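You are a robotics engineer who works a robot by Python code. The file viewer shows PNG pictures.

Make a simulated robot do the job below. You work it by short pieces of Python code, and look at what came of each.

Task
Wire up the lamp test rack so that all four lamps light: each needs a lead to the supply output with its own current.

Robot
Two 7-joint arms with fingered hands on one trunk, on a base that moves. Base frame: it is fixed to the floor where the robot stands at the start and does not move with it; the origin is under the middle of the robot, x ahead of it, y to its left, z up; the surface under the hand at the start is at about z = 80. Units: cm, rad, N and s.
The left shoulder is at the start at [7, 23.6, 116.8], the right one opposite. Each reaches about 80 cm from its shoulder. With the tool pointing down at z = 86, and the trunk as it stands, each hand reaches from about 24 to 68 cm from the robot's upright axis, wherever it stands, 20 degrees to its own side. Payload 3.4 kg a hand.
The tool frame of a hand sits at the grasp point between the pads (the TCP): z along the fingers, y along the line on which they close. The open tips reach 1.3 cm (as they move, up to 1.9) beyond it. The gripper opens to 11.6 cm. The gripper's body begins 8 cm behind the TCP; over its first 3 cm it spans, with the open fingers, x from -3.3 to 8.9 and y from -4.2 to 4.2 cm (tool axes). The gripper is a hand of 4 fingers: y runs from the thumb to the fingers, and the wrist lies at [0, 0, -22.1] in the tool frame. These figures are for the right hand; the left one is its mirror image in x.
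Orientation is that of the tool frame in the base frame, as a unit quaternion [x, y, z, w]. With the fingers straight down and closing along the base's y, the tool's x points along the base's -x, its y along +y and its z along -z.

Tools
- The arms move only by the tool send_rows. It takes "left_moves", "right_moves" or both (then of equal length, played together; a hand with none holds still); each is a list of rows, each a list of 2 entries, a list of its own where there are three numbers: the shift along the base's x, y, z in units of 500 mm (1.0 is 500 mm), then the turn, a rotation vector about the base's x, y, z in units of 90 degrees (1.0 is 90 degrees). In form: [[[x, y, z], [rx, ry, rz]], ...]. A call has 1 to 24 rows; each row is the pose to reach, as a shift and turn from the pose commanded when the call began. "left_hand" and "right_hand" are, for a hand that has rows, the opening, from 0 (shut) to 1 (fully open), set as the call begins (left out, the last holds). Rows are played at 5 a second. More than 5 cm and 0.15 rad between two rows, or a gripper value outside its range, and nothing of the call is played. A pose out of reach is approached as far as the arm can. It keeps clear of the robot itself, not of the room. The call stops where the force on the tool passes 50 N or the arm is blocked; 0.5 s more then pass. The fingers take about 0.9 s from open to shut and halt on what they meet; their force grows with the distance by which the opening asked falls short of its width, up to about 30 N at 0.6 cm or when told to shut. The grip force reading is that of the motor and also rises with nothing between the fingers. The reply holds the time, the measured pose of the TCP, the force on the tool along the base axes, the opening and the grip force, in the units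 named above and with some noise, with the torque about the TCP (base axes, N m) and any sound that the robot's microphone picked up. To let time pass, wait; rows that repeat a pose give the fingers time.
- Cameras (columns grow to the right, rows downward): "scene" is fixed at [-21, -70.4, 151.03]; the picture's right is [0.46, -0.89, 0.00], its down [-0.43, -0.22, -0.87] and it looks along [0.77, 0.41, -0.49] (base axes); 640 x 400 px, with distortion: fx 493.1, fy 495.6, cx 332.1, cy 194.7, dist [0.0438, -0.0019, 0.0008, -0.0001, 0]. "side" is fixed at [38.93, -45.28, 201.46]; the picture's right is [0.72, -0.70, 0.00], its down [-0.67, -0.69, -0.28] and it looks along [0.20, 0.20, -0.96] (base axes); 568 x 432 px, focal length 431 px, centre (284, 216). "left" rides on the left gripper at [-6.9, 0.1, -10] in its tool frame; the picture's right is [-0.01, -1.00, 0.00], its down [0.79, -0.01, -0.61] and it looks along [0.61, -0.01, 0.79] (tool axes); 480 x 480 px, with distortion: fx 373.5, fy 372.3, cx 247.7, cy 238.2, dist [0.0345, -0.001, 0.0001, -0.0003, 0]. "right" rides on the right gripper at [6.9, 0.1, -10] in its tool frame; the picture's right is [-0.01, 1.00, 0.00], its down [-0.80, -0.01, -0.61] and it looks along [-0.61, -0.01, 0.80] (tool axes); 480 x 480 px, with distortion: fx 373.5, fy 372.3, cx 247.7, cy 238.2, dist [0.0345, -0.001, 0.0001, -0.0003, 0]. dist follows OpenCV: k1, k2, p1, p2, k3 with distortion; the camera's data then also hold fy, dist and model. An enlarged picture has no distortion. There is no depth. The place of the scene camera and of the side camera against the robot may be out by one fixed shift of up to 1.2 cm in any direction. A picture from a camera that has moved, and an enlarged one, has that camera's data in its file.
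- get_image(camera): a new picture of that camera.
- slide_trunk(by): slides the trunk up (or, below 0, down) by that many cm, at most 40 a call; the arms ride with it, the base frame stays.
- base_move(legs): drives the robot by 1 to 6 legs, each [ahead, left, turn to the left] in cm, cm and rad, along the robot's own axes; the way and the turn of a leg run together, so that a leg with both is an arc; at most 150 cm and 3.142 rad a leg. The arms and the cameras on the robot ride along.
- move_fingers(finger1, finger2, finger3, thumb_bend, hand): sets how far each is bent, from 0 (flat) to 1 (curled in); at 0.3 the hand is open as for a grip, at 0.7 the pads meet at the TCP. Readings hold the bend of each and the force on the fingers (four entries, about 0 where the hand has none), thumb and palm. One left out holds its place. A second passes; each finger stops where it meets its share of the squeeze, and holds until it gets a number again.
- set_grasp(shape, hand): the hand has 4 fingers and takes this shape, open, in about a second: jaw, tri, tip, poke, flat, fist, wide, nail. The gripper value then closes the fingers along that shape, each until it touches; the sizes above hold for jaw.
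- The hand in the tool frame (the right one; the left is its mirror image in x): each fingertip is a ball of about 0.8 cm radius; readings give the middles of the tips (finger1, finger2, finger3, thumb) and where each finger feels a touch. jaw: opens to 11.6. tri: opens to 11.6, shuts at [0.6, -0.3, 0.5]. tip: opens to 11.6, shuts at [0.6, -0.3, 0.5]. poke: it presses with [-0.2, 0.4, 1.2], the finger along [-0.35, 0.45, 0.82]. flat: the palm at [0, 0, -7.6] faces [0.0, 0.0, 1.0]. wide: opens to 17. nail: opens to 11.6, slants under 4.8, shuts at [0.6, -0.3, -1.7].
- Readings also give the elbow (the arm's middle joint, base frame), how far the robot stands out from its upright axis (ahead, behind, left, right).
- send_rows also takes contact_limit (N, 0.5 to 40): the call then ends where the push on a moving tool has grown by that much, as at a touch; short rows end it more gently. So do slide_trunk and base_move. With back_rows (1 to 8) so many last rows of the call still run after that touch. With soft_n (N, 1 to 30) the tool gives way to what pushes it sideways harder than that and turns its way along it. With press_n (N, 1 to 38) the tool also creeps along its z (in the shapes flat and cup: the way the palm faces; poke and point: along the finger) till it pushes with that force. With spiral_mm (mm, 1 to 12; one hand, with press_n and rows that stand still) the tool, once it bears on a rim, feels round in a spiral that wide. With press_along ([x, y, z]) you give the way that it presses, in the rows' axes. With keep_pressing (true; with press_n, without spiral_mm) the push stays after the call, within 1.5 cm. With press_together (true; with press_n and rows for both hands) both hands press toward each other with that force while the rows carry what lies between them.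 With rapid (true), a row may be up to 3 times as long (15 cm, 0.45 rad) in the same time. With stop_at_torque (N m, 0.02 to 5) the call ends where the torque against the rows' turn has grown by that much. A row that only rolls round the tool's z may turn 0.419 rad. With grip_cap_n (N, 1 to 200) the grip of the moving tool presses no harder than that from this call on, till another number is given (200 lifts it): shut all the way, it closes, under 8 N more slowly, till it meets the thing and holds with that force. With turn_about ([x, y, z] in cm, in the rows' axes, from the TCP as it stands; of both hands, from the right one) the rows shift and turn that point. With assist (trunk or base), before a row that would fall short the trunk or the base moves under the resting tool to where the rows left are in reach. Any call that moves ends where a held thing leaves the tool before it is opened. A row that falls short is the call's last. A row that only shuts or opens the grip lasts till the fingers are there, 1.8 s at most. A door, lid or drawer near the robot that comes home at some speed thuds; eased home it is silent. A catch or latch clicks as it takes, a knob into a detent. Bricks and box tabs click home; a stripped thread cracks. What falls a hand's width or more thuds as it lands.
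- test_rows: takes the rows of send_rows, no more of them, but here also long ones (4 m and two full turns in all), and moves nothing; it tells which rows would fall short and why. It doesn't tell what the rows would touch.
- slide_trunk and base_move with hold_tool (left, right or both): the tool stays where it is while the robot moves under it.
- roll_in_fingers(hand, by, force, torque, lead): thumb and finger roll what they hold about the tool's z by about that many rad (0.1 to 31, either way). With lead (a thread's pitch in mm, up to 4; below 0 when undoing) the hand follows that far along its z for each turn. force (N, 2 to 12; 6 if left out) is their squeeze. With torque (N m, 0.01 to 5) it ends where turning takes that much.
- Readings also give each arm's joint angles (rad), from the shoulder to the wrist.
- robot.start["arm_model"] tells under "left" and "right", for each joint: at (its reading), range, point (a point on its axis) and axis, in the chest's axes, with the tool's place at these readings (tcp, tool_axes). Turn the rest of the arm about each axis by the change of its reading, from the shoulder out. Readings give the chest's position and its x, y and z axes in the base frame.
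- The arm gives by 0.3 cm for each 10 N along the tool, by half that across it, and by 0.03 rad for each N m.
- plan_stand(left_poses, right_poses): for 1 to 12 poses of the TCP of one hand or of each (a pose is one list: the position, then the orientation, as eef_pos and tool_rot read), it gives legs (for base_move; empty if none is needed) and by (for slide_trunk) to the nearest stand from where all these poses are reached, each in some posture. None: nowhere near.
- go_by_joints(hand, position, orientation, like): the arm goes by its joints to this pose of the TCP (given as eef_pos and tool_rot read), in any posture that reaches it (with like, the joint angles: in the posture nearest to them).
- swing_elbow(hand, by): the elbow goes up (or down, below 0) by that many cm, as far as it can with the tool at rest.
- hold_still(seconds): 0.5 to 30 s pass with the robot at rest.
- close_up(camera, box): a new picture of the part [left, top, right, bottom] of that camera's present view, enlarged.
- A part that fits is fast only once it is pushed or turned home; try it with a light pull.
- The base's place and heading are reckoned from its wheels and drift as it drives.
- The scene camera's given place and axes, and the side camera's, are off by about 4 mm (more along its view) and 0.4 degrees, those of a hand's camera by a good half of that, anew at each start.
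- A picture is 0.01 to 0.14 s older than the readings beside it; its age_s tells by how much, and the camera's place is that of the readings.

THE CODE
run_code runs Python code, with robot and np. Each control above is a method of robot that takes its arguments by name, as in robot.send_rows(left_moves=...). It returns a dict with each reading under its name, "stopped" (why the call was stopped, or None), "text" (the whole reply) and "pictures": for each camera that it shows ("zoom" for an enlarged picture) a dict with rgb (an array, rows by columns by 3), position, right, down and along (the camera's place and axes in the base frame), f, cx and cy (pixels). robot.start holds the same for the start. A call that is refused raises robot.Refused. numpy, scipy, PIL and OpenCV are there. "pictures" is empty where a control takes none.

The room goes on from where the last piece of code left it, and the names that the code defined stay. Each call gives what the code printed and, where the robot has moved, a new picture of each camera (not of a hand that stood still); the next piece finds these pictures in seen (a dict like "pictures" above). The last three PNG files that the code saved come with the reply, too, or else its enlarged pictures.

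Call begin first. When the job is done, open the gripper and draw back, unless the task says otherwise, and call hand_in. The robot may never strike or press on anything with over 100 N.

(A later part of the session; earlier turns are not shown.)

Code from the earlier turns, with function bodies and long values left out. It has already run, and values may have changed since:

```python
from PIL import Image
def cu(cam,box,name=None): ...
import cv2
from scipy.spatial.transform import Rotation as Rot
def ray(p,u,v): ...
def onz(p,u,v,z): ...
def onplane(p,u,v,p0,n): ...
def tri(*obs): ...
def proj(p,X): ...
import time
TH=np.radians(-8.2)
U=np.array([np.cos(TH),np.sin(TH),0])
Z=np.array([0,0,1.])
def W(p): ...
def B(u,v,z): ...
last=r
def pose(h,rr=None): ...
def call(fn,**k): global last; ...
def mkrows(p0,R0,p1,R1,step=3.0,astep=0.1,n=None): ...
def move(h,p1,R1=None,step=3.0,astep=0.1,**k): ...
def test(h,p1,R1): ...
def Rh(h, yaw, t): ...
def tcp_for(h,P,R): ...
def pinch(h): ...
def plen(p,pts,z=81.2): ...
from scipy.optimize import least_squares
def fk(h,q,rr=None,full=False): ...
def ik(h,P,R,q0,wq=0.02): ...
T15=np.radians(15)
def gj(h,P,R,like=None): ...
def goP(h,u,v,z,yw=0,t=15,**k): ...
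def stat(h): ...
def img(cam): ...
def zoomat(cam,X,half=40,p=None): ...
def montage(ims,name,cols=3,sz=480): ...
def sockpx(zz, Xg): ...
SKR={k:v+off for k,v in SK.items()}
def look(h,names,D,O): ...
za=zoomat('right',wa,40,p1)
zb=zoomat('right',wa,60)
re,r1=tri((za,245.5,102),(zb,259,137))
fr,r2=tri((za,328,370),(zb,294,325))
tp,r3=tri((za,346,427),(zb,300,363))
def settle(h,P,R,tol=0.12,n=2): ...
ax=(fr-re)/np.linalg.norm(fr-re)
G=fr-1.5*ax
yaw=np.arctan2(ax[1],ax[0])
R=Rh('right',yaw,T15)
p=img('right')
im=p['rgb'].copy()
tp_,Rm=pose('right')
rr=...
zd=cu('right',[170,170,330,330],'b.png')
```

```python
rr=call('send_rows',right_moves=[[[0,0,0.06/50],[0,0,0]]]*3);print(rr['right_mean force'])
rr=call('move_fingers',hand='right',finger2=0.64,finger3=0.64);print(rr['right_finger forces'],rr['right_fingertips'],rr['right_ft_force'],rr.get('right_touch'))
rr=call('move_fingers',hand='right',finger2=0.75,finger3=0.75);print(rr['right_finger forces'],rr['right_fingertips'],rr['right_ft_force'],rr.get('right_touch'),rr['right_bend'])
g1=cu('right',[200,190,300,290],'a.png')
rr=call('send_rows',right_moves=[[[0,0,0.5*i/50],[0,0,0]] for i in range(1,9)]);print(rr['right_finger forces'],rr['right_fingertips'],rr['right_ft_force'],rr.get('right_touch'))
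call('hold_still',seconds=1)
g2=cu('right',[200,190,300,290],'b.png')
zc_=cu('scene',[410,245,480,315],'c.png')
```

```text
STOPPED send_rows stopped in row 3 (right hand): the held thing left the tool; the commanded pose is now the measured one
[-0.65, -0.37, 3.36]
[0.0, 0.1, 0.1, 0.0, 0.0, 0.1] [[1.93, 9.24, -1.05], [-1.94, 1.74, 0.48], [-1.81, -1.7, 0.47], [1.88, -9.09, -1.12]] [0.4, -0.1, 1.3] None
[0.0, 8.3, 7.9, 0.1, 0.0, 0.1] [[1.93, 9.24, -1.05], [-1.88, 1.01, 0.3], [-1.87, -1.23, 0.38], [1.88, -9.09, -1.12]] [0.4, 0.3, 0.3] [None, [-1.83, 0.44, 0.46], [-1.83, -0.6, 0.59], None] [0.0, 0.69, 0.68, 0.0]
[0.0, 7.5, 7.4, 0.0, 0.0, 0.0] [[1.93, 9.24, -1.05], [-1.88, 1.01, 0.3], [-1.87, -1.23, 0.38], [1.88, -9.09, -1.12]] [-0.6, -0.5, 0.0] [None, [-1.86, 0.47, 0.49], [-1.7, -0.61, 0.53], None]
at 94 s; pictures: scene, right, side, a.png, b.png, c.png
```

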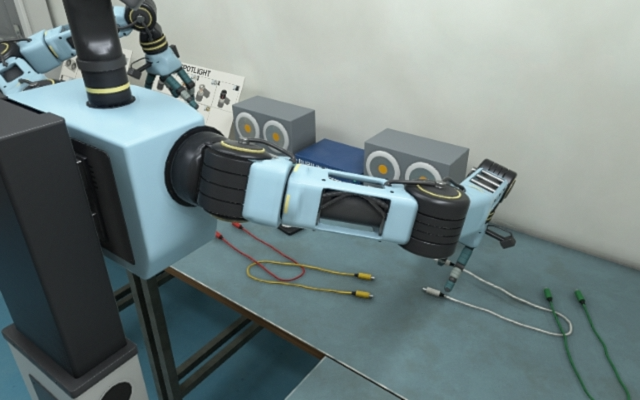

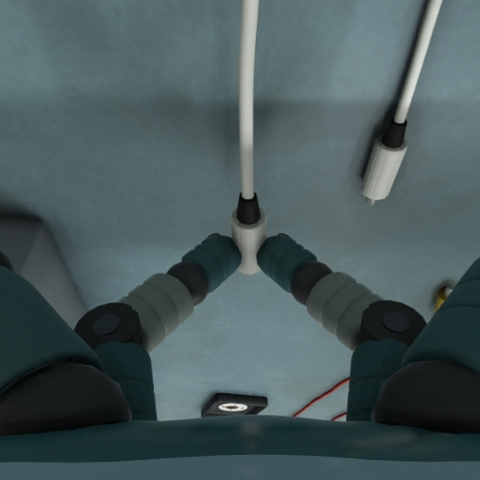

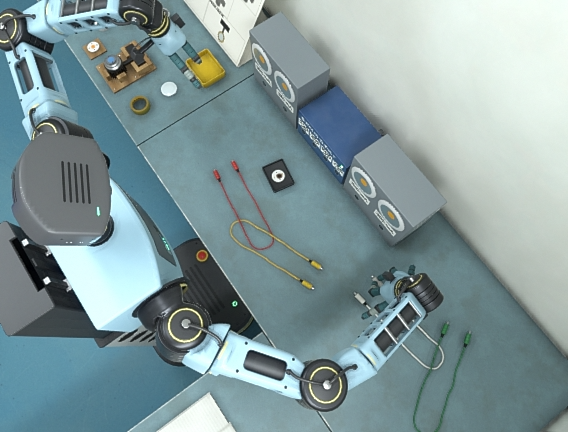

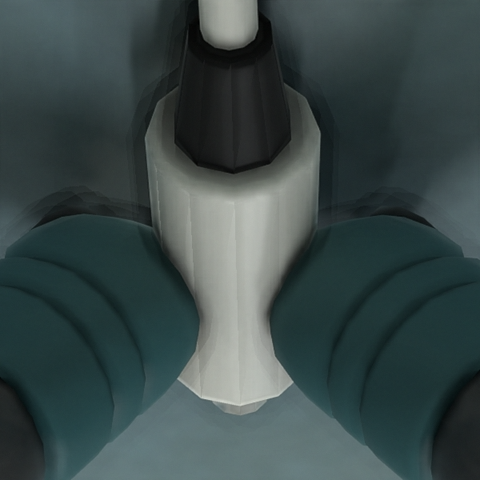

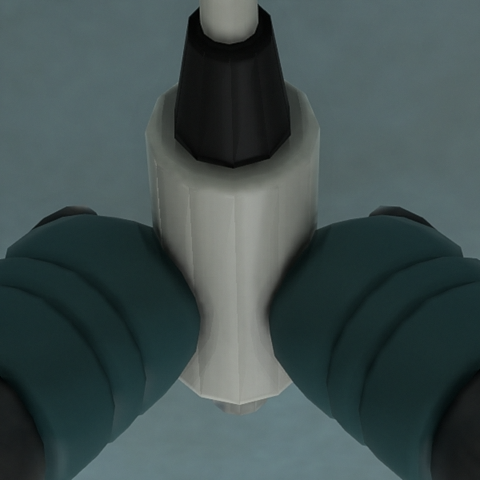

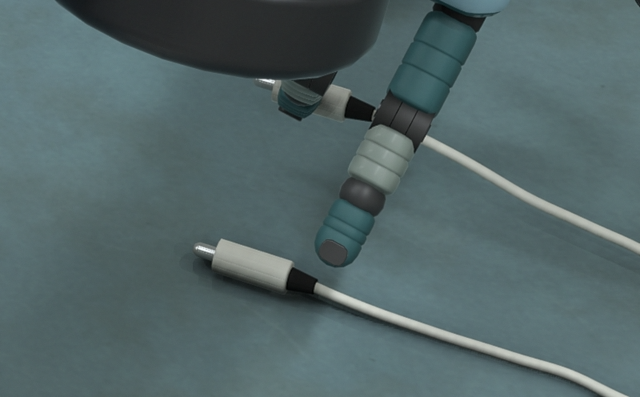

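```python
from scipy.ndimage import map_coordinates,gaussian_filter
DIM=dict(r=0.62,L=2.85,rb=0.42,re=0.29,Lr=1.15,rc=0.19,Lp=0.7,rp=0.21)
def axv(yaw,pit): return np.array([np.cos(yaw)*np.cos(pit),np.sin(yaw)*np.cos(pit),np.sin(pit)])
def pj(p,X):
    d=X-p['position'];z=d@p['along'];return np.stack([d@p['right']/z*p['f']+p['cx'],d@p['down']/z*p['f']+p['cy']],-1)
def model(p,x,D,held):
    C=x[:3];a=axv(x[3],x[4]);re_=C-a*1.35   # C: 1.5 behind the front face
    re_=C+a*(1.5-D['L'])
    w=p['position']-C;up=w-(w@a)*a;dist=np.linalg.norm(up);up/=dist;sd=np.cross(a,up)
    def pt(s,r,ph): return re_+np.outer(s+0*ph,a)+(r+0*ph)[:,None]*(np.outer(np.cos(ph),up)+np.outer(np.sin(ph),sd))
    cur=[]
    ph0=np.arccos(D['r']/dist)
    for sg in (1,-1):
        s=np.linspace(0.1,0.85 if held else D['L']-0.1,14 if held else 24);cur.append(pt(s,D['r'],sg*ph0+0*s))
        s=np.linspace(-D['Lr']+0.1,-0.1,10);cur.append(pt(s,D['rb']+(D['rb']-D['re'])*s/D['Lr'],sg*1.42+0*s))
        cur.append(pt(0,D['r'],sg*np.linspace(1.6,2.2,8)))
    cur.append(pt(D['L'],D['r'],np.linspace(-1,1,20)*(0.7 if held else 1.3)))
    cur.append(pt(0,D['rb'],np.linspace(-1.2,1.2,18)))
    cur.append(pt(-D['Lr'],D['rc'],np.linspace(-1.1,1.1,10)))
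    P=[pj(p,c) for c in cur];N=[]
    for q in P:
        t=np.gradient(q,axis=0);t/=np.linalg.norm(t,axis=1)[:,None];N.append(np.c_[-t[:,1],t[:,0]])
    return np.vstack(P),np.vstack(N)
def fitplug(ps,x0,held=False,prior=None,free=(),rngs=(14,9,6,4,3)):
    x=np.array(x0,float);D=dict(DIM)
    ims=[gaussian_filter(np.sqrt(p['rgb'].astype(float)),(1,1,0)) for p in ps]
    for rg in rngs:
        T=[]
        for p,im in zip(ps,ims):
            P,N=model(p,x,D,held);o=np.arange(-rg-1,rg+1.01,0.5)
            Q=P[:,None]+o[None,:,None]*N[:,None]-0.5
            val=np.stack([map_coordinates(im[...,c],[Q[...,1],Q[...,0]],order=1,mode='nearest') for c in range(3)],-1)
            g=np.linalg.norm(val[:,4:]-val[:,:-4],axis=-1)*np.exp(-0.3*(o[2:-2]/rg)**2);k=g.argmax(1)
            T.append((P+o[2:-2][k][:,None]*N,N,np.clip(g.max(1)/1.0,0.05,1)))
        def f(y):
            DD=dict(D,**dict(zip(free,y[5:])));out=[]
            for p,(Pt,N,w) in zip(ps,T):
                P,_=model(p,y[:5],DD,held);out.append(((P-Pt)*N).sum(1)*w)
            if prior is not None: out.append(prior(y[:5]))
            return np.concatenate(out)
        s=least_squares(f,np.r_[x,[D[k] for k in free]],loss='soft_l1',f_scale=1.0)
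        x=s.x[:5];D.update(zip(free,s.x[5:]))
    return x,D,float(np.median(np.abs(s.fun)))
def tipof(x): return x[:3]+axv(x[3],x[4])*(1.5+DIM['Lp'])
def overlay(p,x,held=False,D=None,extra=()):
    im=p['rgb'].copy();P,_=model(p,x,D or DIM,held)
    for q in P: cv2.circle(im,tuple(np.round(q-0.5).astype(int)),1,(255,0,255),-1)
    t=tipof(x);rad=DIM['rp']*p['f']/((t-p['position'])@p['along'])
    cv2.circle(im,tuple(np.round(pj(p,t)).astype(int)),int(round(rad)),(0,255,255),1)
    for X_ in extra: cv2.drawMarker(im,tuple(np.round(pj(p,X_)).astype(int)),(255,255,0),cv2.MARKER_CROSS,14,1)
    return im
def showx(x): return f"C {W(x[:3])} yaw {np.degrees(x[3]-TH):.1f} pitch {np.degrees(x[4]):.1f}"
x0=np.r_[G,yaw,0]
x,D,e=fitplug([za,zb],x0,free=('r','L','rb','re','Lr','rc'));print(showx(x),D,e)
DIM.update(D)
ims=[overlay(za,x),overlay(zb,x)]
for p_,held in [(za,False),(zb,False),(zd,False),(g1,True)]:
    xx,_,e=fitplug([p_],x,held);print(showx(xx),e)
ims.append(overlay(g1,xx,True))
xx2,_,e=fitplug([g2],xx+np.r_[g2['position']-g1['position'],0,0],True);print(showx(xx2),e,W(g2['position']-g1['position']))
ims.append(overlay(g2,xx2,True))
montage(ims,'a.png',cols=2)
```

```text
C [ 75.31 -41.19  80.24] yaw 97.9 pitch 1.3 {'r': np.float64(0.630477361970704), 'L': np.float64(2.7391028913449498), 'rb': np.float64(0.4228948381593016), 're': np.float64(0.2909094439878031), 'Lr': np.float64(1.0235751728823739), 'rc': np.float64(0.21125493732491996), 'Lp': 0.7, 'rp': 0.21} 0.502016792831493
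C [ 75.33 -41.12  80.13] yaw 98.3 pitch 2.7 0.46202745786632116
C [ 75.31 -41.23  80.27] yaw 97.7 pitch 0.6 0.5362427279985091
C [ 75.26 -41.29  80.25] yaw 97.7 pitch 0.2 0.44276169759931844
C [ 75.28 -41.45  80.28] yaw 97.6 pitch -3.0 0.49710312009975327
C [ 75.19 -41.3   84.35] yaw 97.7 pitch -2.0 0.556927386708882 [-0.08  0.11  4.1 ]
at 94 s; pictures: a.png
```

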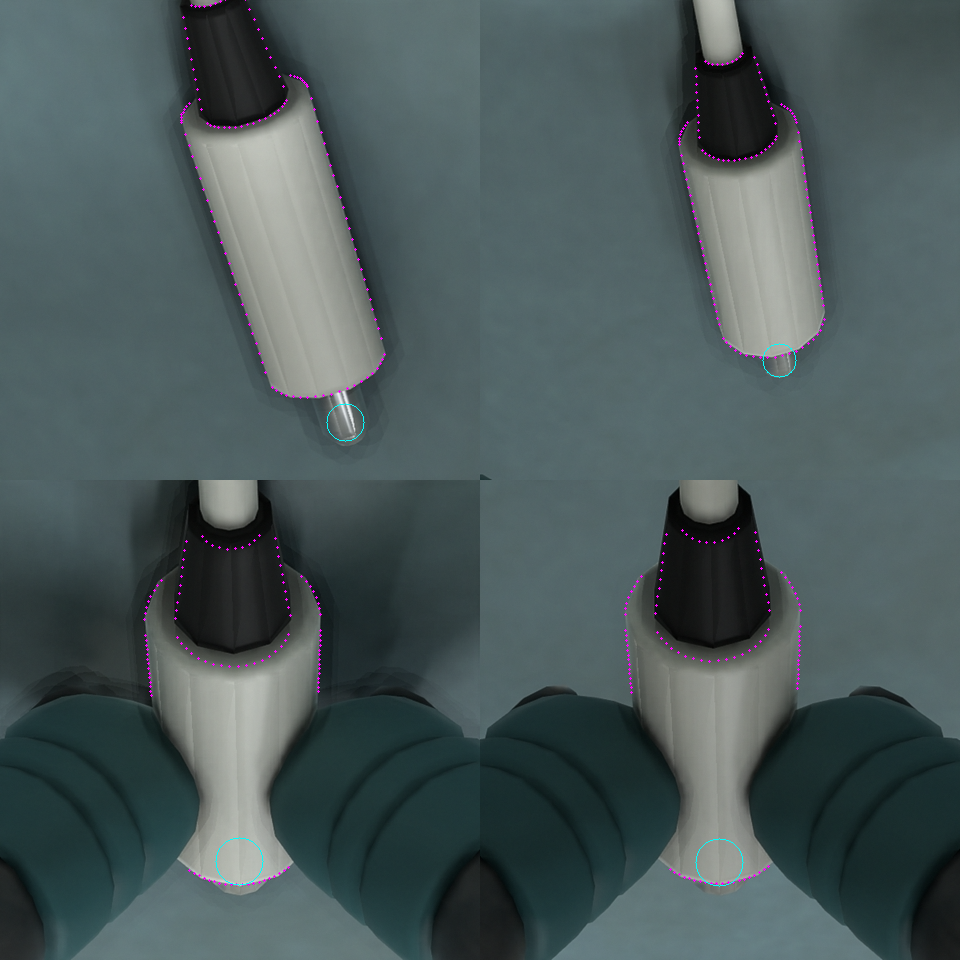

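```python
DIM['Lp']=0.84
def score(p,x,held):
    im=gaussian_filter(np.sqrt(p['rgb'].astype(float)),(1.2,1.2,0));P,N=model(p,x,DIM,held)
    def val(Q): return np.stack([map_coordinates(im[...,c],[Q[:,1]-0.5,Q[:,0]-0.5],order=1,mode='nearest') for c in range(3)],-1)
    return float(np.minimum(np.linalg.norm(val(P+2*N)-val(P-2*N),axis=1),5).mean())
def fitms(p,x0,held,prior=None,ds=(-0.5,-0.25,0,0.25,0.5),dp=(-5,0,5),dl=(0,)):
    best=None
    for s in ds:
        for q in dp:
          for l in dl:
            x=np.array(x0,float);a=axv(x[3],x[4]);x[:3]+=a*s+np.cross(Z,a)*l;x[4]+=np.radians(q)
            x,_,e=fitplug([p],x,held,prior,rngs=(12,7,4,3));sc_=score(p,x,held)
            if best is None or sc_>best[0]: best=(sc_,x,e)
    return best[1],best[0]
t0=time.time()
xa,s=fitms(g1,xx,True);print(showx(xa),s,W(tipof(xa)))
xb,s=fitms(g2,xx2,True);print(showx(xb),s,W(tipof(xb)),time.time()-t0)
xd,_,e=fitplug([zd],x);print(showx(xd),W(tipof(xd)))
montage([overlay(g1,xa,True),overlay(g2,xb,True),overlay(zd,xd),overlay(za,x)],'a.png',cols=2)
```

```text
C [ 75.29 -41.48  80.26] yaw 97.7 pitch -0.4 3.4138978816872823 [ 74.97 -39.17  80.24]
C [ 75.21 -41.42  84.38] yaw 97.8 pitch 0.2 2.73576907809422 [ 74.89 -39.1   84.39] 8.046543598175049
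C [ 75.26 -41.29  80.25] yaw 97.7 pitch 0.2 [ 74.94 -38.97  80.26]
at 94 s; pictures: a.png
```

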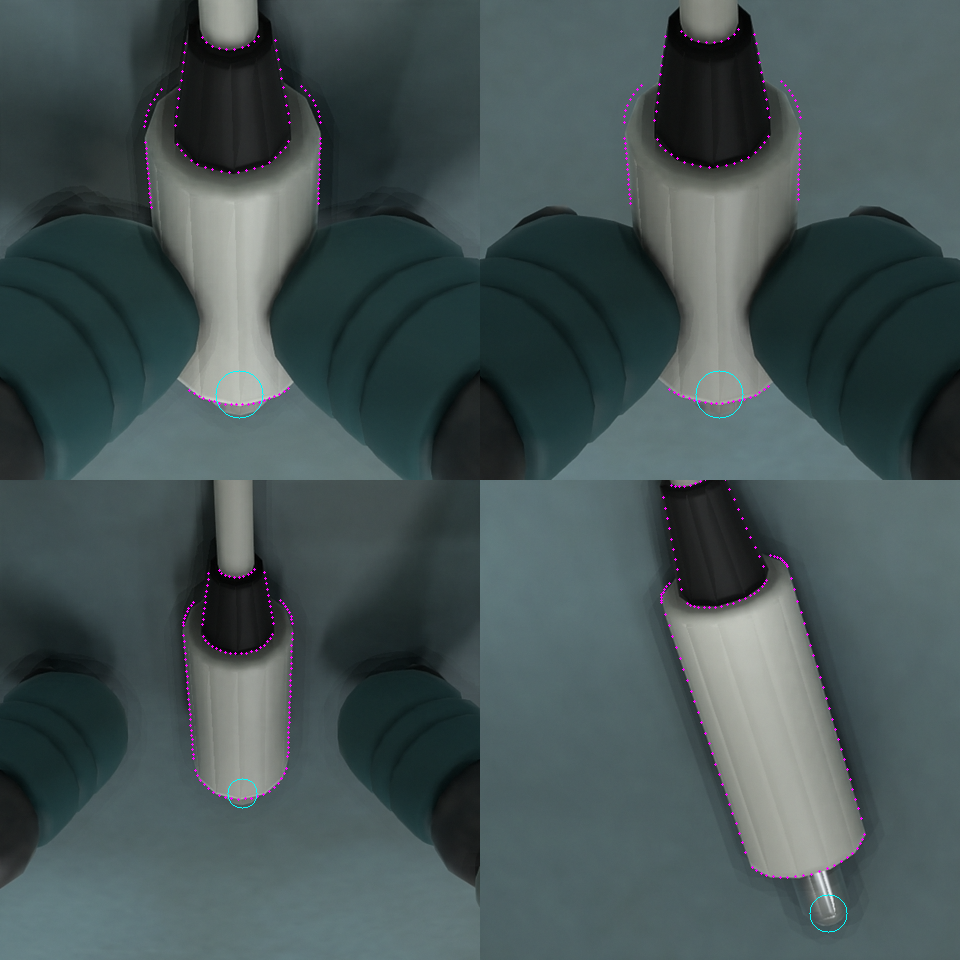

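```python
def cam2w(p): return np.column_stack([p['right'],p['down'],p['along']])
def tocam(p,x):
    M=cam2w(p);return np.linalg.solve(M,x[:3]-p['position']),np.linalg.solve(M,axv(x[3],x[4]))
def fromcam(p,hc):
    M=cam2w(p);C=p['position']+M@hc[0];a=M@hc[1];a/=np.linalg.norm(a);return np.r_[C,np.arctan2(a[1],a[0]),np.arcsin(a[2])]
HC={'right':tocam(g2,xb)}
SKD={'right':SKR}
def measure(h,nm=None,name='a.png',wide=False):
    p=img(h);c=proj(p,fromcam(p,HC[h])[:3]);cx,cy=int(c[0]),int(c[1])
    g=cu(h,[cx-55,cy-55,cx+55,cy+55]);x0=fromcam(g,HC[h])
    x,s=fitms(g,x0,True,ds=(-0.3,0,0.3) if wide else (0,),dp=(-8,0,8) if wide else (-3,0,3))
    HC[h]=tocam(g,x);out=dict(x=x,tip=tipof(x),g=g)
    print(showx(x),'tip',W(out['tip']),'score',round(s,2),'incam',HC[h][0],HC[h][1])
    ims=[p['rgb']];ex=[]
    if nm:
        S=SKD[h][nm];zz=zoomat(h,S,40,p);px,im,dia=sockpx(zz,S)
        if px is not None:
            S2=onplane(zz,*px,S,U);print('socket seen',W(S2),'dia',round(dia,2));out['S']=S2
        else: out['S']=S;print('socket not fitted')
        print('socket - tip',W(out['S']-out['tip']));ex=[out['S']];ims.append(im)
    ims.insert(1,overlay(g,x,True,extra=ex))
    if name: montage(ims,name,cols=len(ims))
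    return out
def align(h,m,target,step=1.5,rot=True,**k):
    # bring the pin's ball centre to target, the plug's axis along U
    p,R=pose(h);a=axv(*m['x'][3:5])
    dR=Rot.align_vectors([U],[a])[0] if rot else Rot.identity()
    p1=target+dR.apply(p-m['tip'])
    return move(h,p1,dR*R,step=step,**k)
goP('right',75,-37,87,yw=70,step=2,astep=0.07)
goP('right',77,-31,86,yw=0,step=2,astep=0.07)
goP('right',80.5,-30.2,84.7,step=1.5)
call('hold_still',seconds=0.5);stat('right');print(last['right_finger forces'])
m=measure('right','R300')
```

```text
STOPPED send_rows stopped in row 7 (right hand): the held thing left the tool; the commanded pose is now the measured one
off by 5.96 0.902
right P [ 80.47 -30.08  84.7 ] q [1.171, 0.949, -1.433, 1.656, -1.998, 1.21, 2.32] F [-0.6, -0.8, -0.7] elbow [ 48.13 -47.49 111.96] chest z 118.87
[0.1, 0.0, 0.0, 0.0, 0.1, 0.0]
C [ 80.56 -30.18  83.69] yaw 0.0 pitch 0.3 tip [ 82.9  -30.18  83.7 ] score 0.17 incam [ 0.03  0.03 14.24] [0.   0.62 0.79]
socket seen [ 86.18 -30.32  83.83] dia 1.72
socket - tip [ 3.28 -0.14  0.13]
at 100 s; pictures: scene, right, side, a.png
```

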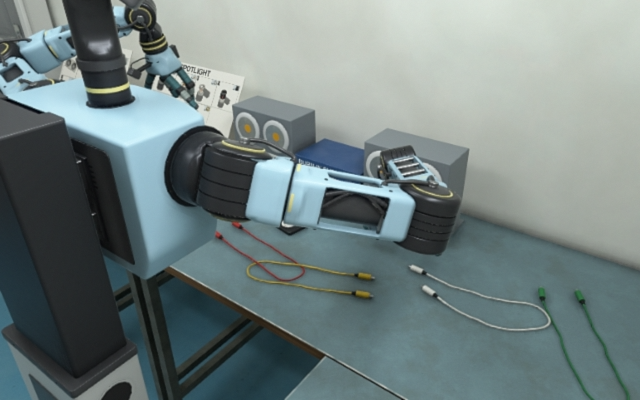

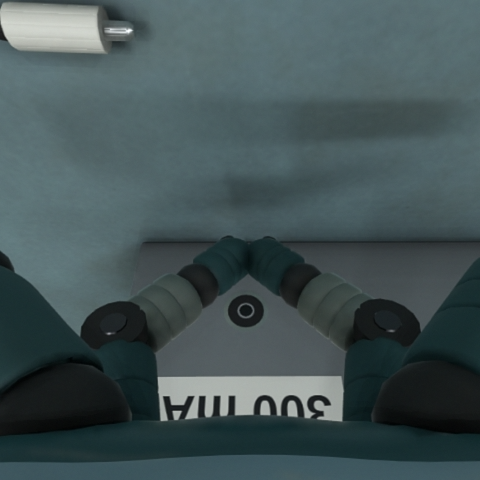

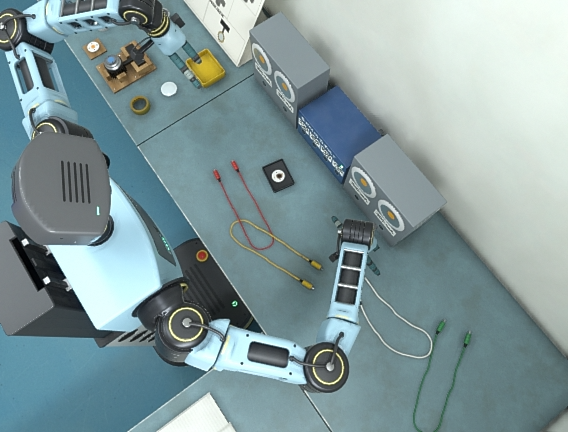

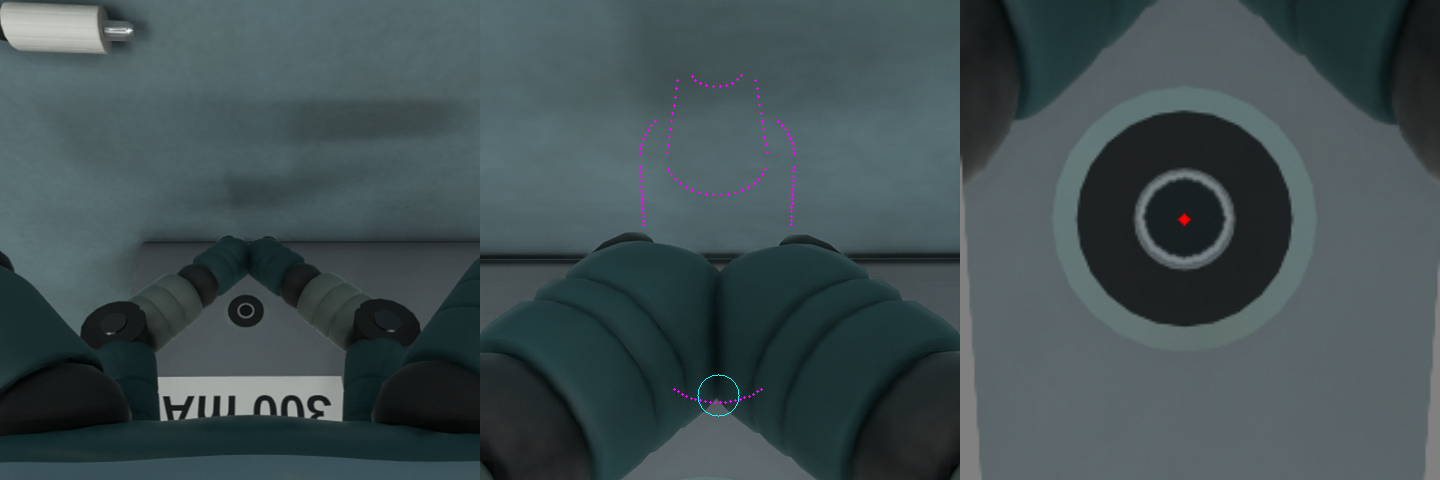

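```python
class Halt(Exception): pass
def call(fn,ok=False,**k):
    global last
    rr=getattr(robot,fn)(**k)
    if 'right_eef_pos' in rr: last=rr
    if rr.get('stopped'):
        print('STOPPED',fn,rr['stopped'])
        if not ok and 'contact_limit' not in k and 'press_n' not in k: raise Halt(rr['stopped'])
    return rr
call('move_fingers',hand='right',finger2=0.58,finger3=0.58)
goP('right',75,-31,90,t=10)
goP('right',74,-38,88,yw=90,t=10);stat('right')
call('hold_still',seconds=0.5)
p=img('right');Image.fromarray(p['rgb']).resize((960,960)).save('a.png')
zs=cu('scene',[350,120,480,250],'b.png')
```

```text
right P [ 73.89 -38.01  87.98] q [1.241, 1.155, -1.403, 1.487, -1.524, 1.374, 0.295] F [-0.4, 0.4, 0.5] elbow [ 44.46 -50.69 114.56] chest z 118.77
at 107 s; pictures: scene, right, side, a.png, b.png
```

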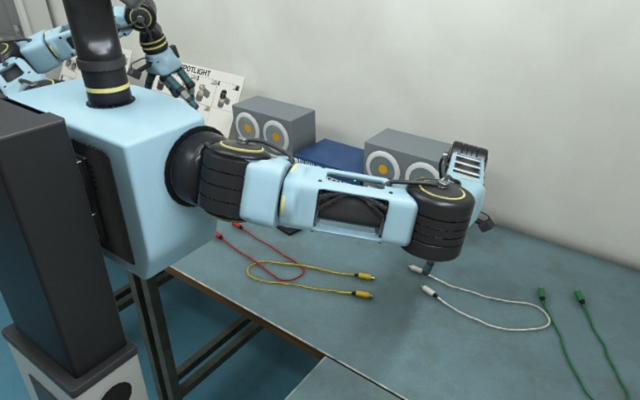

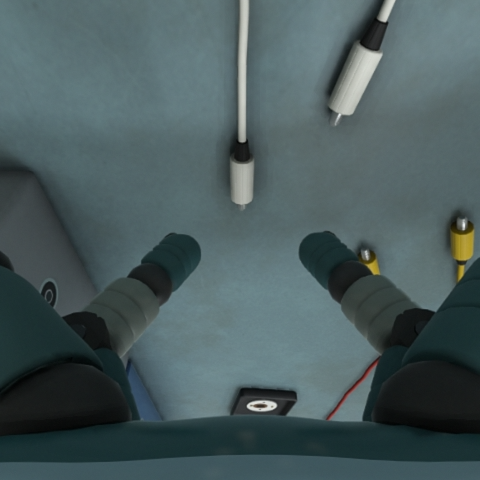

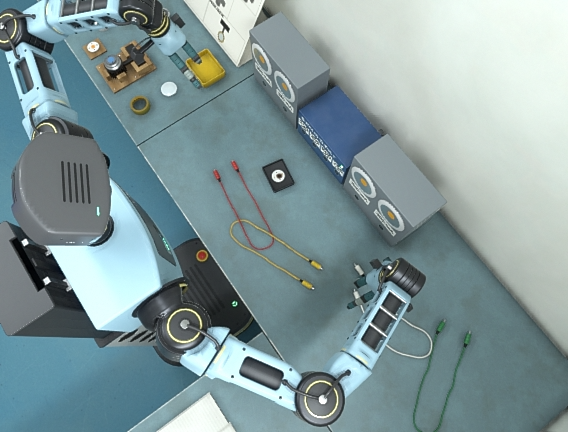

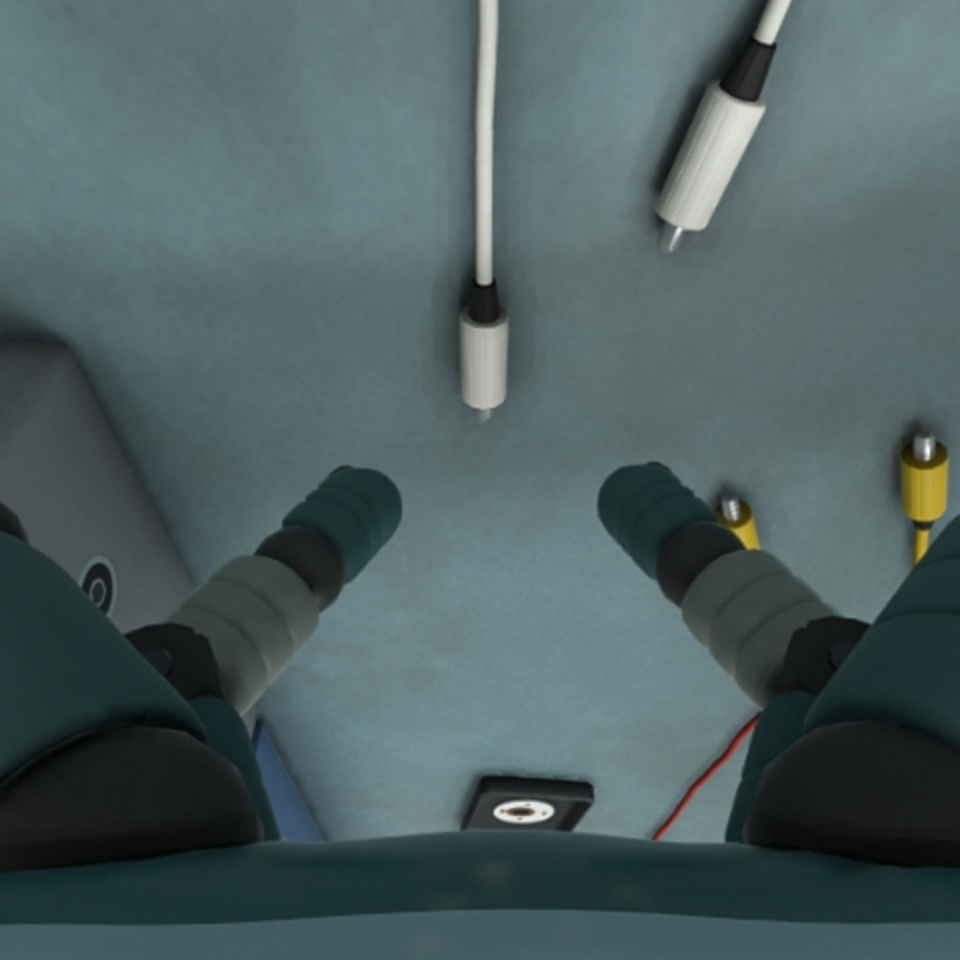

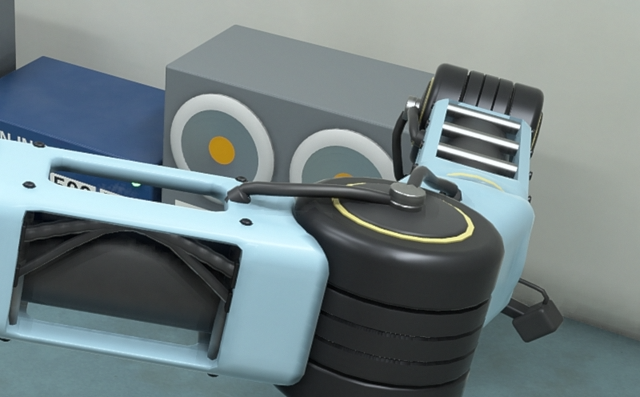

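```python
ims=[]
call('move_fingers',hand='right',finger3=0.3)
for b in [0.66,0.7,0.75,0.8,0.9,1.0]:
    rr=call('move_fingers',hand='right',finger2=b);print(b,rr['right_fingertips'][1],rr['right_bend'])
    ims.append(img('right')['rgb'])
call('move_fingers',hand='right',finger2=0.58);call('move_fingers',hand='right',finger3=0.58)
montage(ims,'a.png')
```

```text
0.66 [-1.9, 1.41, 0.52] [0.0, 0.66, 0.3, 0.0]
0.7 [-1.87, 0.9, 0.51] [0.0, 0.7, 0.3, 0.0]
0.75 [-1.88, -0.04, -0.12] [0.0, 0.75, 0.3, 0.0]
0.8 [-1.86, -0.85, -0.89] [0.0, 0.8, 0.3, 0.0]
0.9 [-1.91, -1.69, -2.28] [0.0, 0.89, 0.3, 0.0]
1.0 [-1.92, -2.07, -4.14] [0.0, 1.0, 0.3, 0.0]
at 117 s; pictures: scene, side, a.png
```

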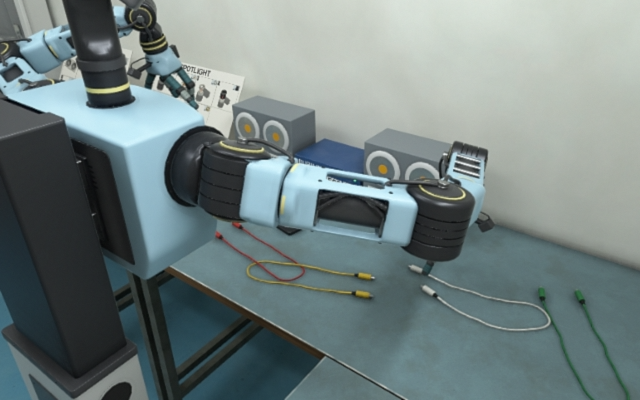

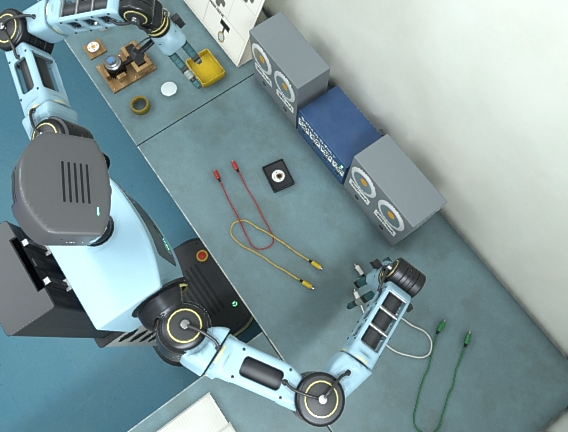

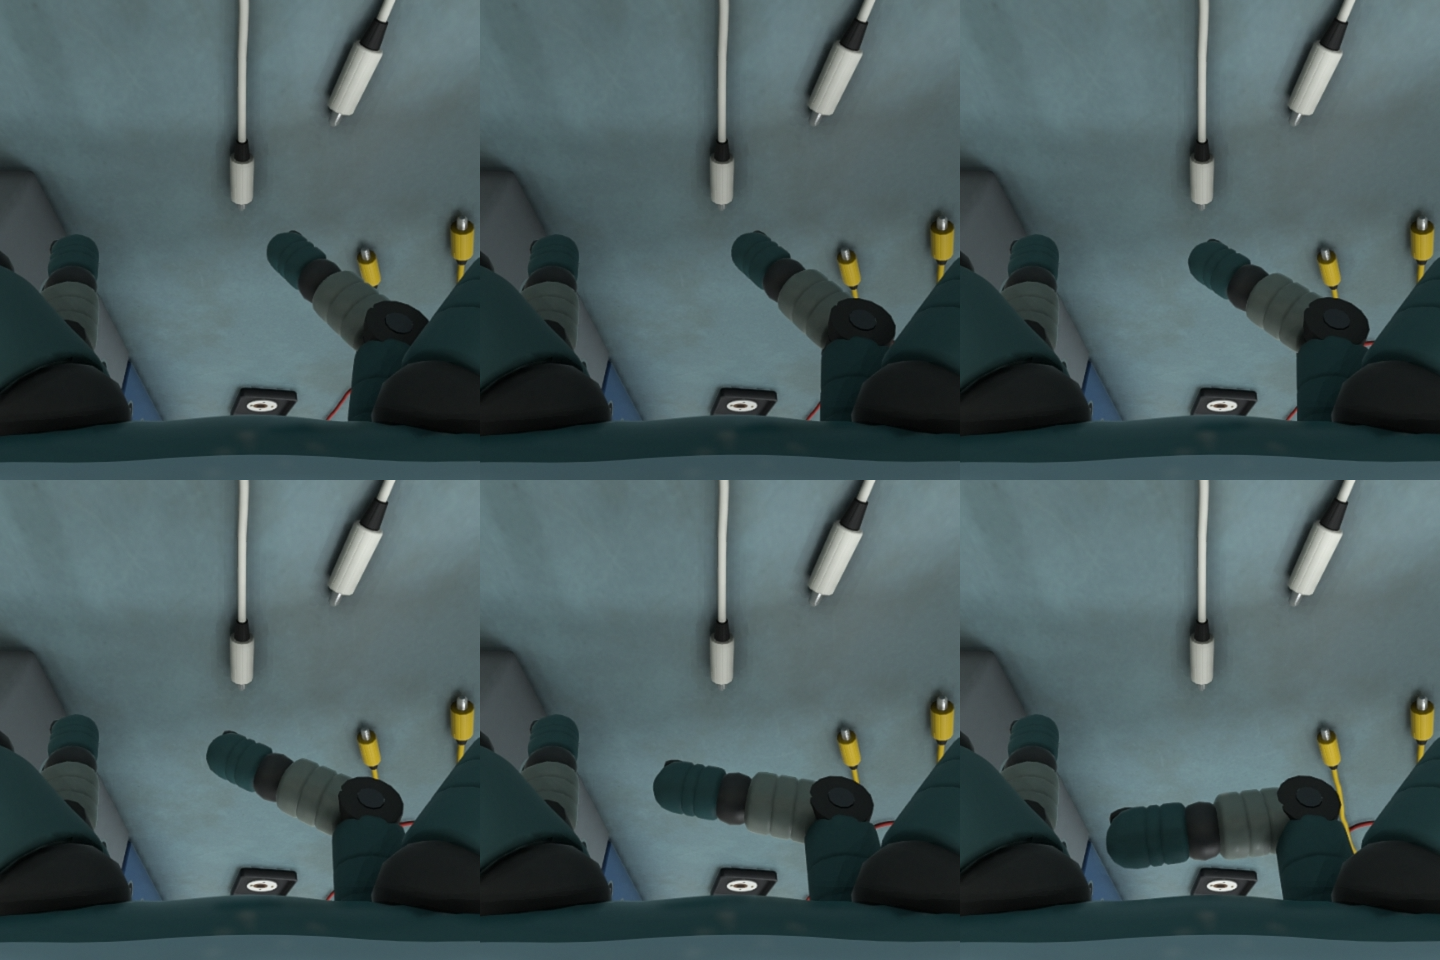

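```python
ZP={'right':80.27,'left':80.3}   # plug axis on the table, as each wrist camera sees it
CO={'right':np.array([-0.26,0,-0.2]),'left':np.array([0.,0,0])} # true minus seen, tool axes
TT=np.radians(10)
def findplug(h,p,rear,front):
    a_=onz(p,*rear,ZP[h]);b_=onz(p,*front,ZP[h]);d=(b_-a_)/np.linalg.norm(b_-a_)
    return np.r_[(a_+b_)/2-0.1*d,np.arctan2(d[1],d[0]),0]
def refit(h,x0,half=50,wide=True):
    g=zoomat(h,x0[:3],half)
    pr=lambda y:np.array([(y[2]-ZP[h])*60,y[4]*150])
    x,s=fitms(g,x0,False,pr,ds=(-0.4,0,0.4) if wide else (0,),dp=(0,),dl=(-0.2,0,0.2) if wide else (0,))
    print('on table',showx(x),'score',round(s,2));return x,g
def hover(h,x,dz,back=0.1,t=None):
    R=Rh(h,x[3],t or TT);G=x[:3]-back*axv(x[3],0)+R.apply(CO[h]);G[2]=81.0+dz
    move(h,tcp_for(h,G,R),R,step=1.5);settle(h,G,R);call('hold_still',seconds=0.5)
def nudge(h,d,n=3,**k): return call('send_rows',**{h+'_moves':[[list(map(float,np.array(d)/50)),[0,0,0]]]*n},**k)
def line(h,d,n,**k): return call('send_rows',**{h+'_moves':[[list(map(float,np.array(d)*i/n/50)),[0,0,0]] for i in range(1,n+1)]},**k)
def fing(h,tag=''):
    print(tag,'P',W(pinch(h)),'F',W(last.get(h+'_mean force',last[h+'_ft_force'])),'ff',last[h+'_finger forces'][:4],'tips',np.round(last[h+'_fingertips'],2).tolist(),'touch',last.get(h+'_touch'))
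p=img('right');x=findplug('right',p,(242,158),(242,199))
x,g=refit('right',x);ims=[overlay(g,x)]
hover('right',x,1.5)
x,g=refit('right',x);ims.append(overlay(g,x))
hover('right',x,1.0);stat('right')
call('move_fingers',hand='right',finger2=0.62,finger3=0.62)
line('right',[0,0,-1.5],8,contact_limit=2.5);fing('right')
for i in range(6):
    rr=nudge('right',[0,0,-0.07],4,ok=True);fing('right')
    if rr['right_mean force'][2]>4.5: break
ims.append(cu('right',[170,170,330,330])['rgb']);montage(ims,'a.png')
```

```text
on table C [ 74.12 -35.91  80.37] yaw 88.5 pitch 0.1 score 3.71
on table C [ 74.05 -35.96  80.4 ] yaw 88.5 pitch -0.5 score 3.5
right P [ 74.08 -35.93  81.92] q [1.14, 1.077, -1.44, 1.445, -1.58, 1.232, 0.349] F [-0.2, 0.6, 0.3] elbow [ 45.27 -49.68 112.41] chest z 118.77
STOPPED send_rows stopped in row 8 (right hand): the force on the tool changed by as much as was asked; the commanded pose now lies on the row's line, as far along as the tool got
 P [ 74.05 -35.7   80.98] F [0.9  0.74 1.  ] ff [0.0, 0.2, 1.1, 0.0] tips [[1.93, 9.24, -1.05], [-1.88, 1.89, 0.45], [-1.99, -1.93, 0.49], [1.88, -9.09, -1.12]] touch [None, None, [-1.43, -2.03, 1.43], None]
 P [ 74.05 -35.88  80.96] F [0.34 0.34 2.26] ff [0.1, 0.2, 3.1, 0.0] tips [[1.93, 9.24, -1.05], [-1.88, 1.89, 0.45], [-1.99, -1.93, 0.49], [1.88, -9.09, -1.12]] touch [None, None, [-1.34, -2.09, 1.37], None]
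 P [ 74.05 -35.76  80.9 ] F [-0.28 -0.28  3.94] ff [0.1, 4.0, 1.1, 0.0] tips [[1.93, 9.24, -1.05], [-1.89, 2.05, 0.5], [-1.99, -1.93, 0.49], [1.88, -9.09, -1.12]] touch [None, [-1.42, 2.09, 1.45], [-1.39, -2.1, 1.32], None]
 P [ 74.09 -35.8   81.03] F [-1.45 -1.55  6.82] ff [0.0, 5.8, 1.9, 0.1] tips [[1.93, 9.24, -1.05], [-1.92, 1.86, 0.63], [-1.95, -1.95, 0.65], [1.88, -9.09, -1.12]] touch [None, [-1.43, 2.13, 1.51], [-1.44, -2.19, 1.55], None]
at 128 s; pictures: scene, right, side, a.png
```

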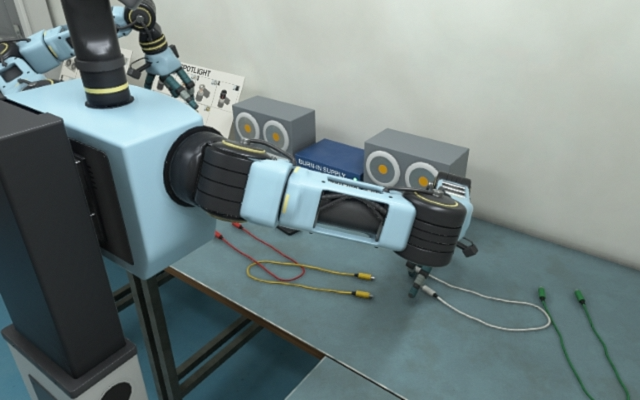

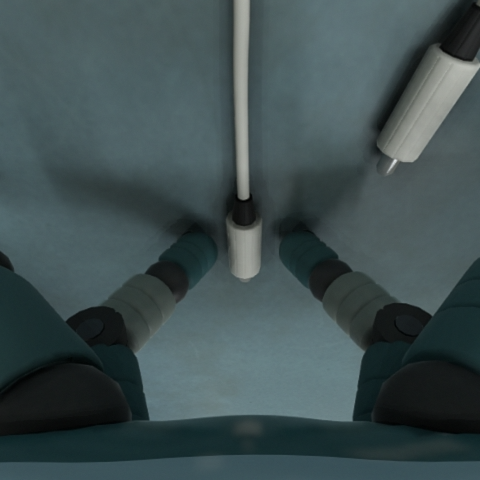

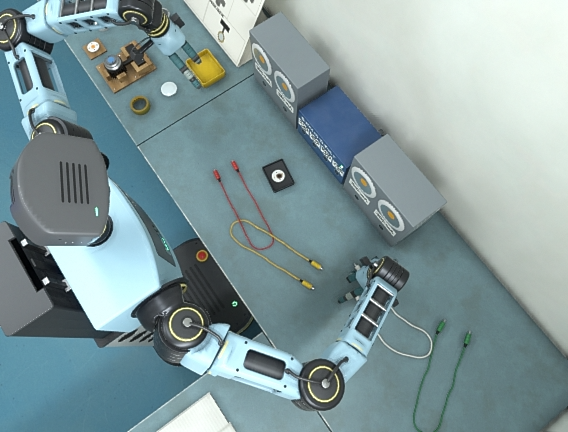

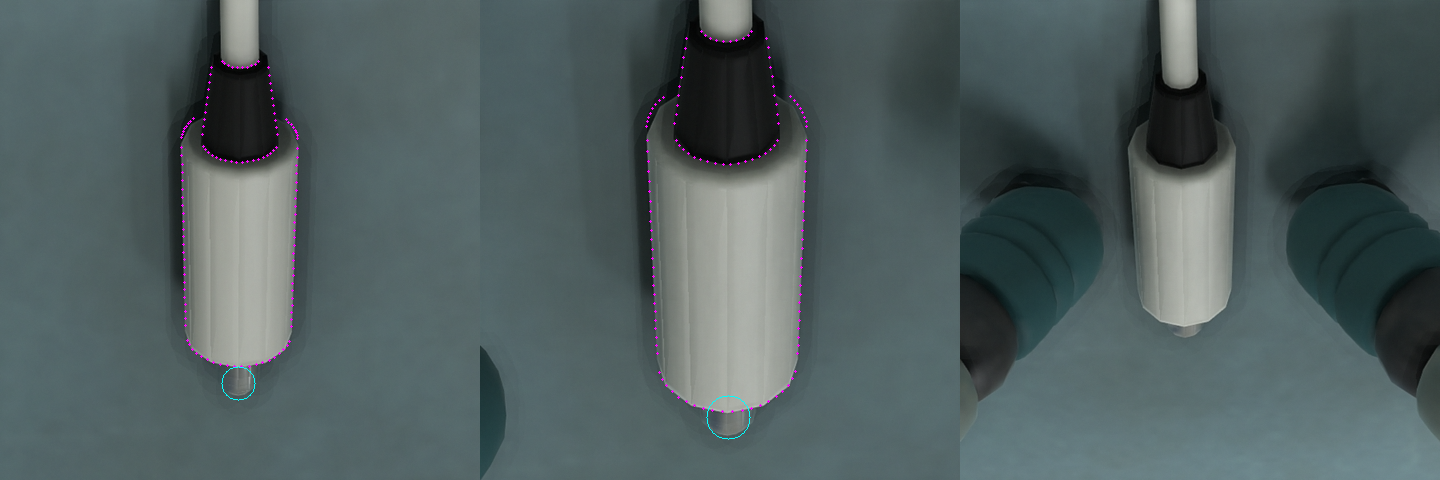

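```python
call('move_fingers',hand='right',finger2=0.75,finger3=0.75);fing('right','shut')
nudge('right',[0,0,0],3);fing('right','shut')
line('right',[0,0,3],6);call('hold_still',seconds=0.5);fing('right','lifted')
m=measure('right',None,None,wide=True);ims=[overlay(m['g'],m['x'],True)]
call('move_fingers',hand='right',finger1=0.62,thumb_bend=0.62);fing('right','rear near')
ims.append(img('right')['rgb'])
call('move_fingers',hand='right',finger1=0.75,thumb_bend=0.75);fing('right','rear shut')
m=measure('right',None,None);ims.append(overlay(m['g'],m['x'],True))
ims.append(cu('right',[170,110,330,270])['rgb'])
montage(ims,'a.png',cols=2)
```

```text
shut P [ 74.04 -35.71  80.93] F [-1.05 -0.62  5.64] ff [0.0, 2.1, 8.3, 0.0] tips [[1.93, 9.24, -1.05], [-1.91, 0.9, 0.35], [-1.85, -1.51, 0.48], [1.88, -9.09, -1.12]] touch [None, [-1.8, 0.27, 0.62], [-1.52, -1.52, 1.2], None]
shut P [ 74.16 -35.75  81.06] F [-1.2  -0.22  6.35] ff [0.0, 5.7, 11.6, 0.0] tips [[1.93, 9.24, -1.05], [-1.95, 0.52, 0.31], [-1.88, -1.73, 0.5], [1.88, -9.09, -1.12]] touch [None, [-1.81, 0.0, 0.46], [-1.58, -1.57, 1.15], None]
lifted P [ 74.01 -35.8   83.53] F [ 0.05 -0.02 -0.04] ff [0.0, 5.2, 5.1, 0.0] tips [[1.93, 9.24, -1.05], [-1.92, 0.56, 0.24], [-1.88, -1.78, 0.61], [1.88, -9.09, -1.12]] touch [None, [-1.73, 0.0, 0.57], [-1.83, -1.16, 0.69], None]
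C [ 74.23 -34.81  82.06] yaw 80.6 pitch -10.4 tip [ 74.6  -32.53  81.64] score 0.58 incam [-0.16  0.31 15.36] [-0.13  0.53  0.84]
rear near P [ 74.   -35.79  83.53] F [-0.08  0.14 -0.03] ff [0.0, 5.1, 5.2, 0.0] tips [[1.92, 4.08, 1.08], [-1.92, 0.56, 0.24], [-1.88, -1.78, 0.61], [1.86, -2.2, 0.58]] touch [None, [-1.79, -0.04, 0.61], [-1.86, -1.17, 0.66], None]
rear shut P [ 74.01 -35.79  83.53] F [ 0.08  0.18 -0.09] ff [0.0, 0.0, 0.0, 0.0] tips [[1.92, 0.99, 0.53], [-1.92, 0.0, 0.09], [-1.9, -1.18, 0.39], [1.84, -0.2, 0.06]] touch None
C [ 74.17 -34.53  81.85] yaw 84.8 pitch -9.2 tip [ 74.38 -32.23  81.48] score 0.59 incam [-0.1   0.34 15.69] [-0.05  0.55  0.83]
at 136 s; pictures: scene, right, side, a.png
```

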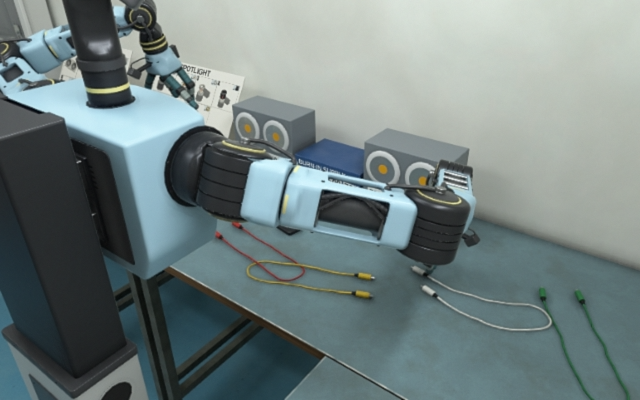

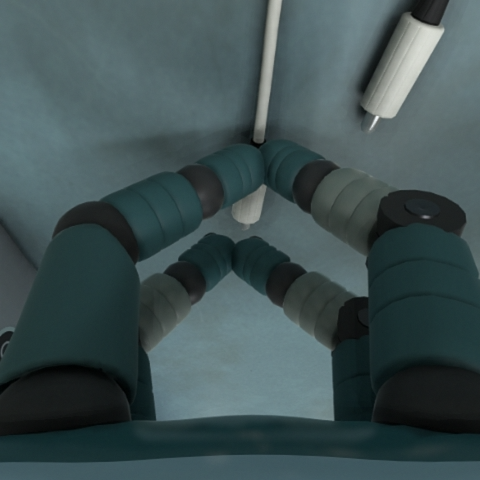

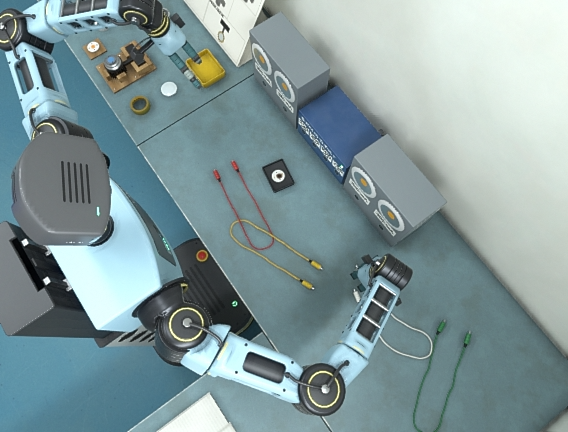

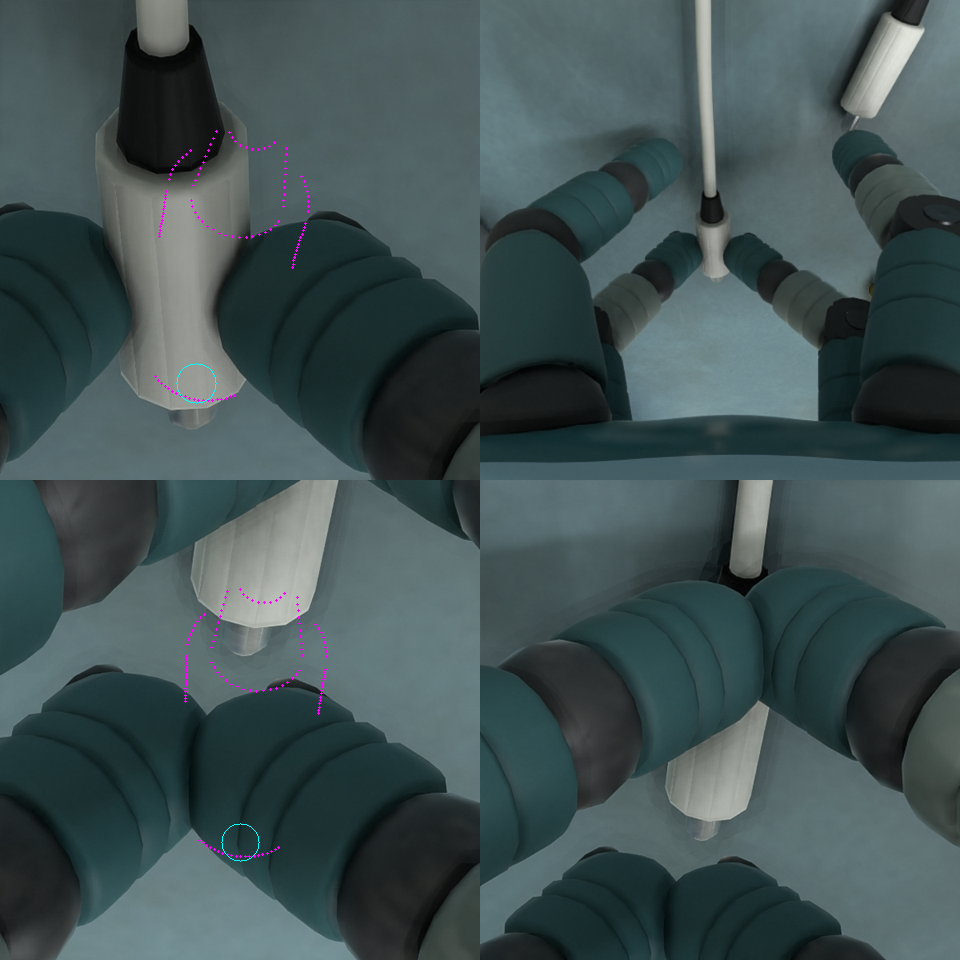

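```python
call('move_fingers',hand='right',finger1=0.0,thumb_bend=0.0,finger2=0.58,finger3=0.58)
call('move_fingers',hand='right',finger1=0.0,thumb_bend=0.0)
call('hold_still',seconds=1);fing('right')
p=img('right');Image.fromarray(p['rgb']).resize((960,960)).save('a.png')
```

```text
P [ 74.   -35.79  83.53] F [-0.07  0.05  0.16] ff [0.0, 0.1, 0.0, 0.0] tips [[1.84, 9.22, -1.08], [-1.86, 2.62, 0.48], [-1.94, -2.71, 0.44], [1.9, -9.23, -1.18]] touch None
at 139 s; pictures: scene, right, side, a.png
```

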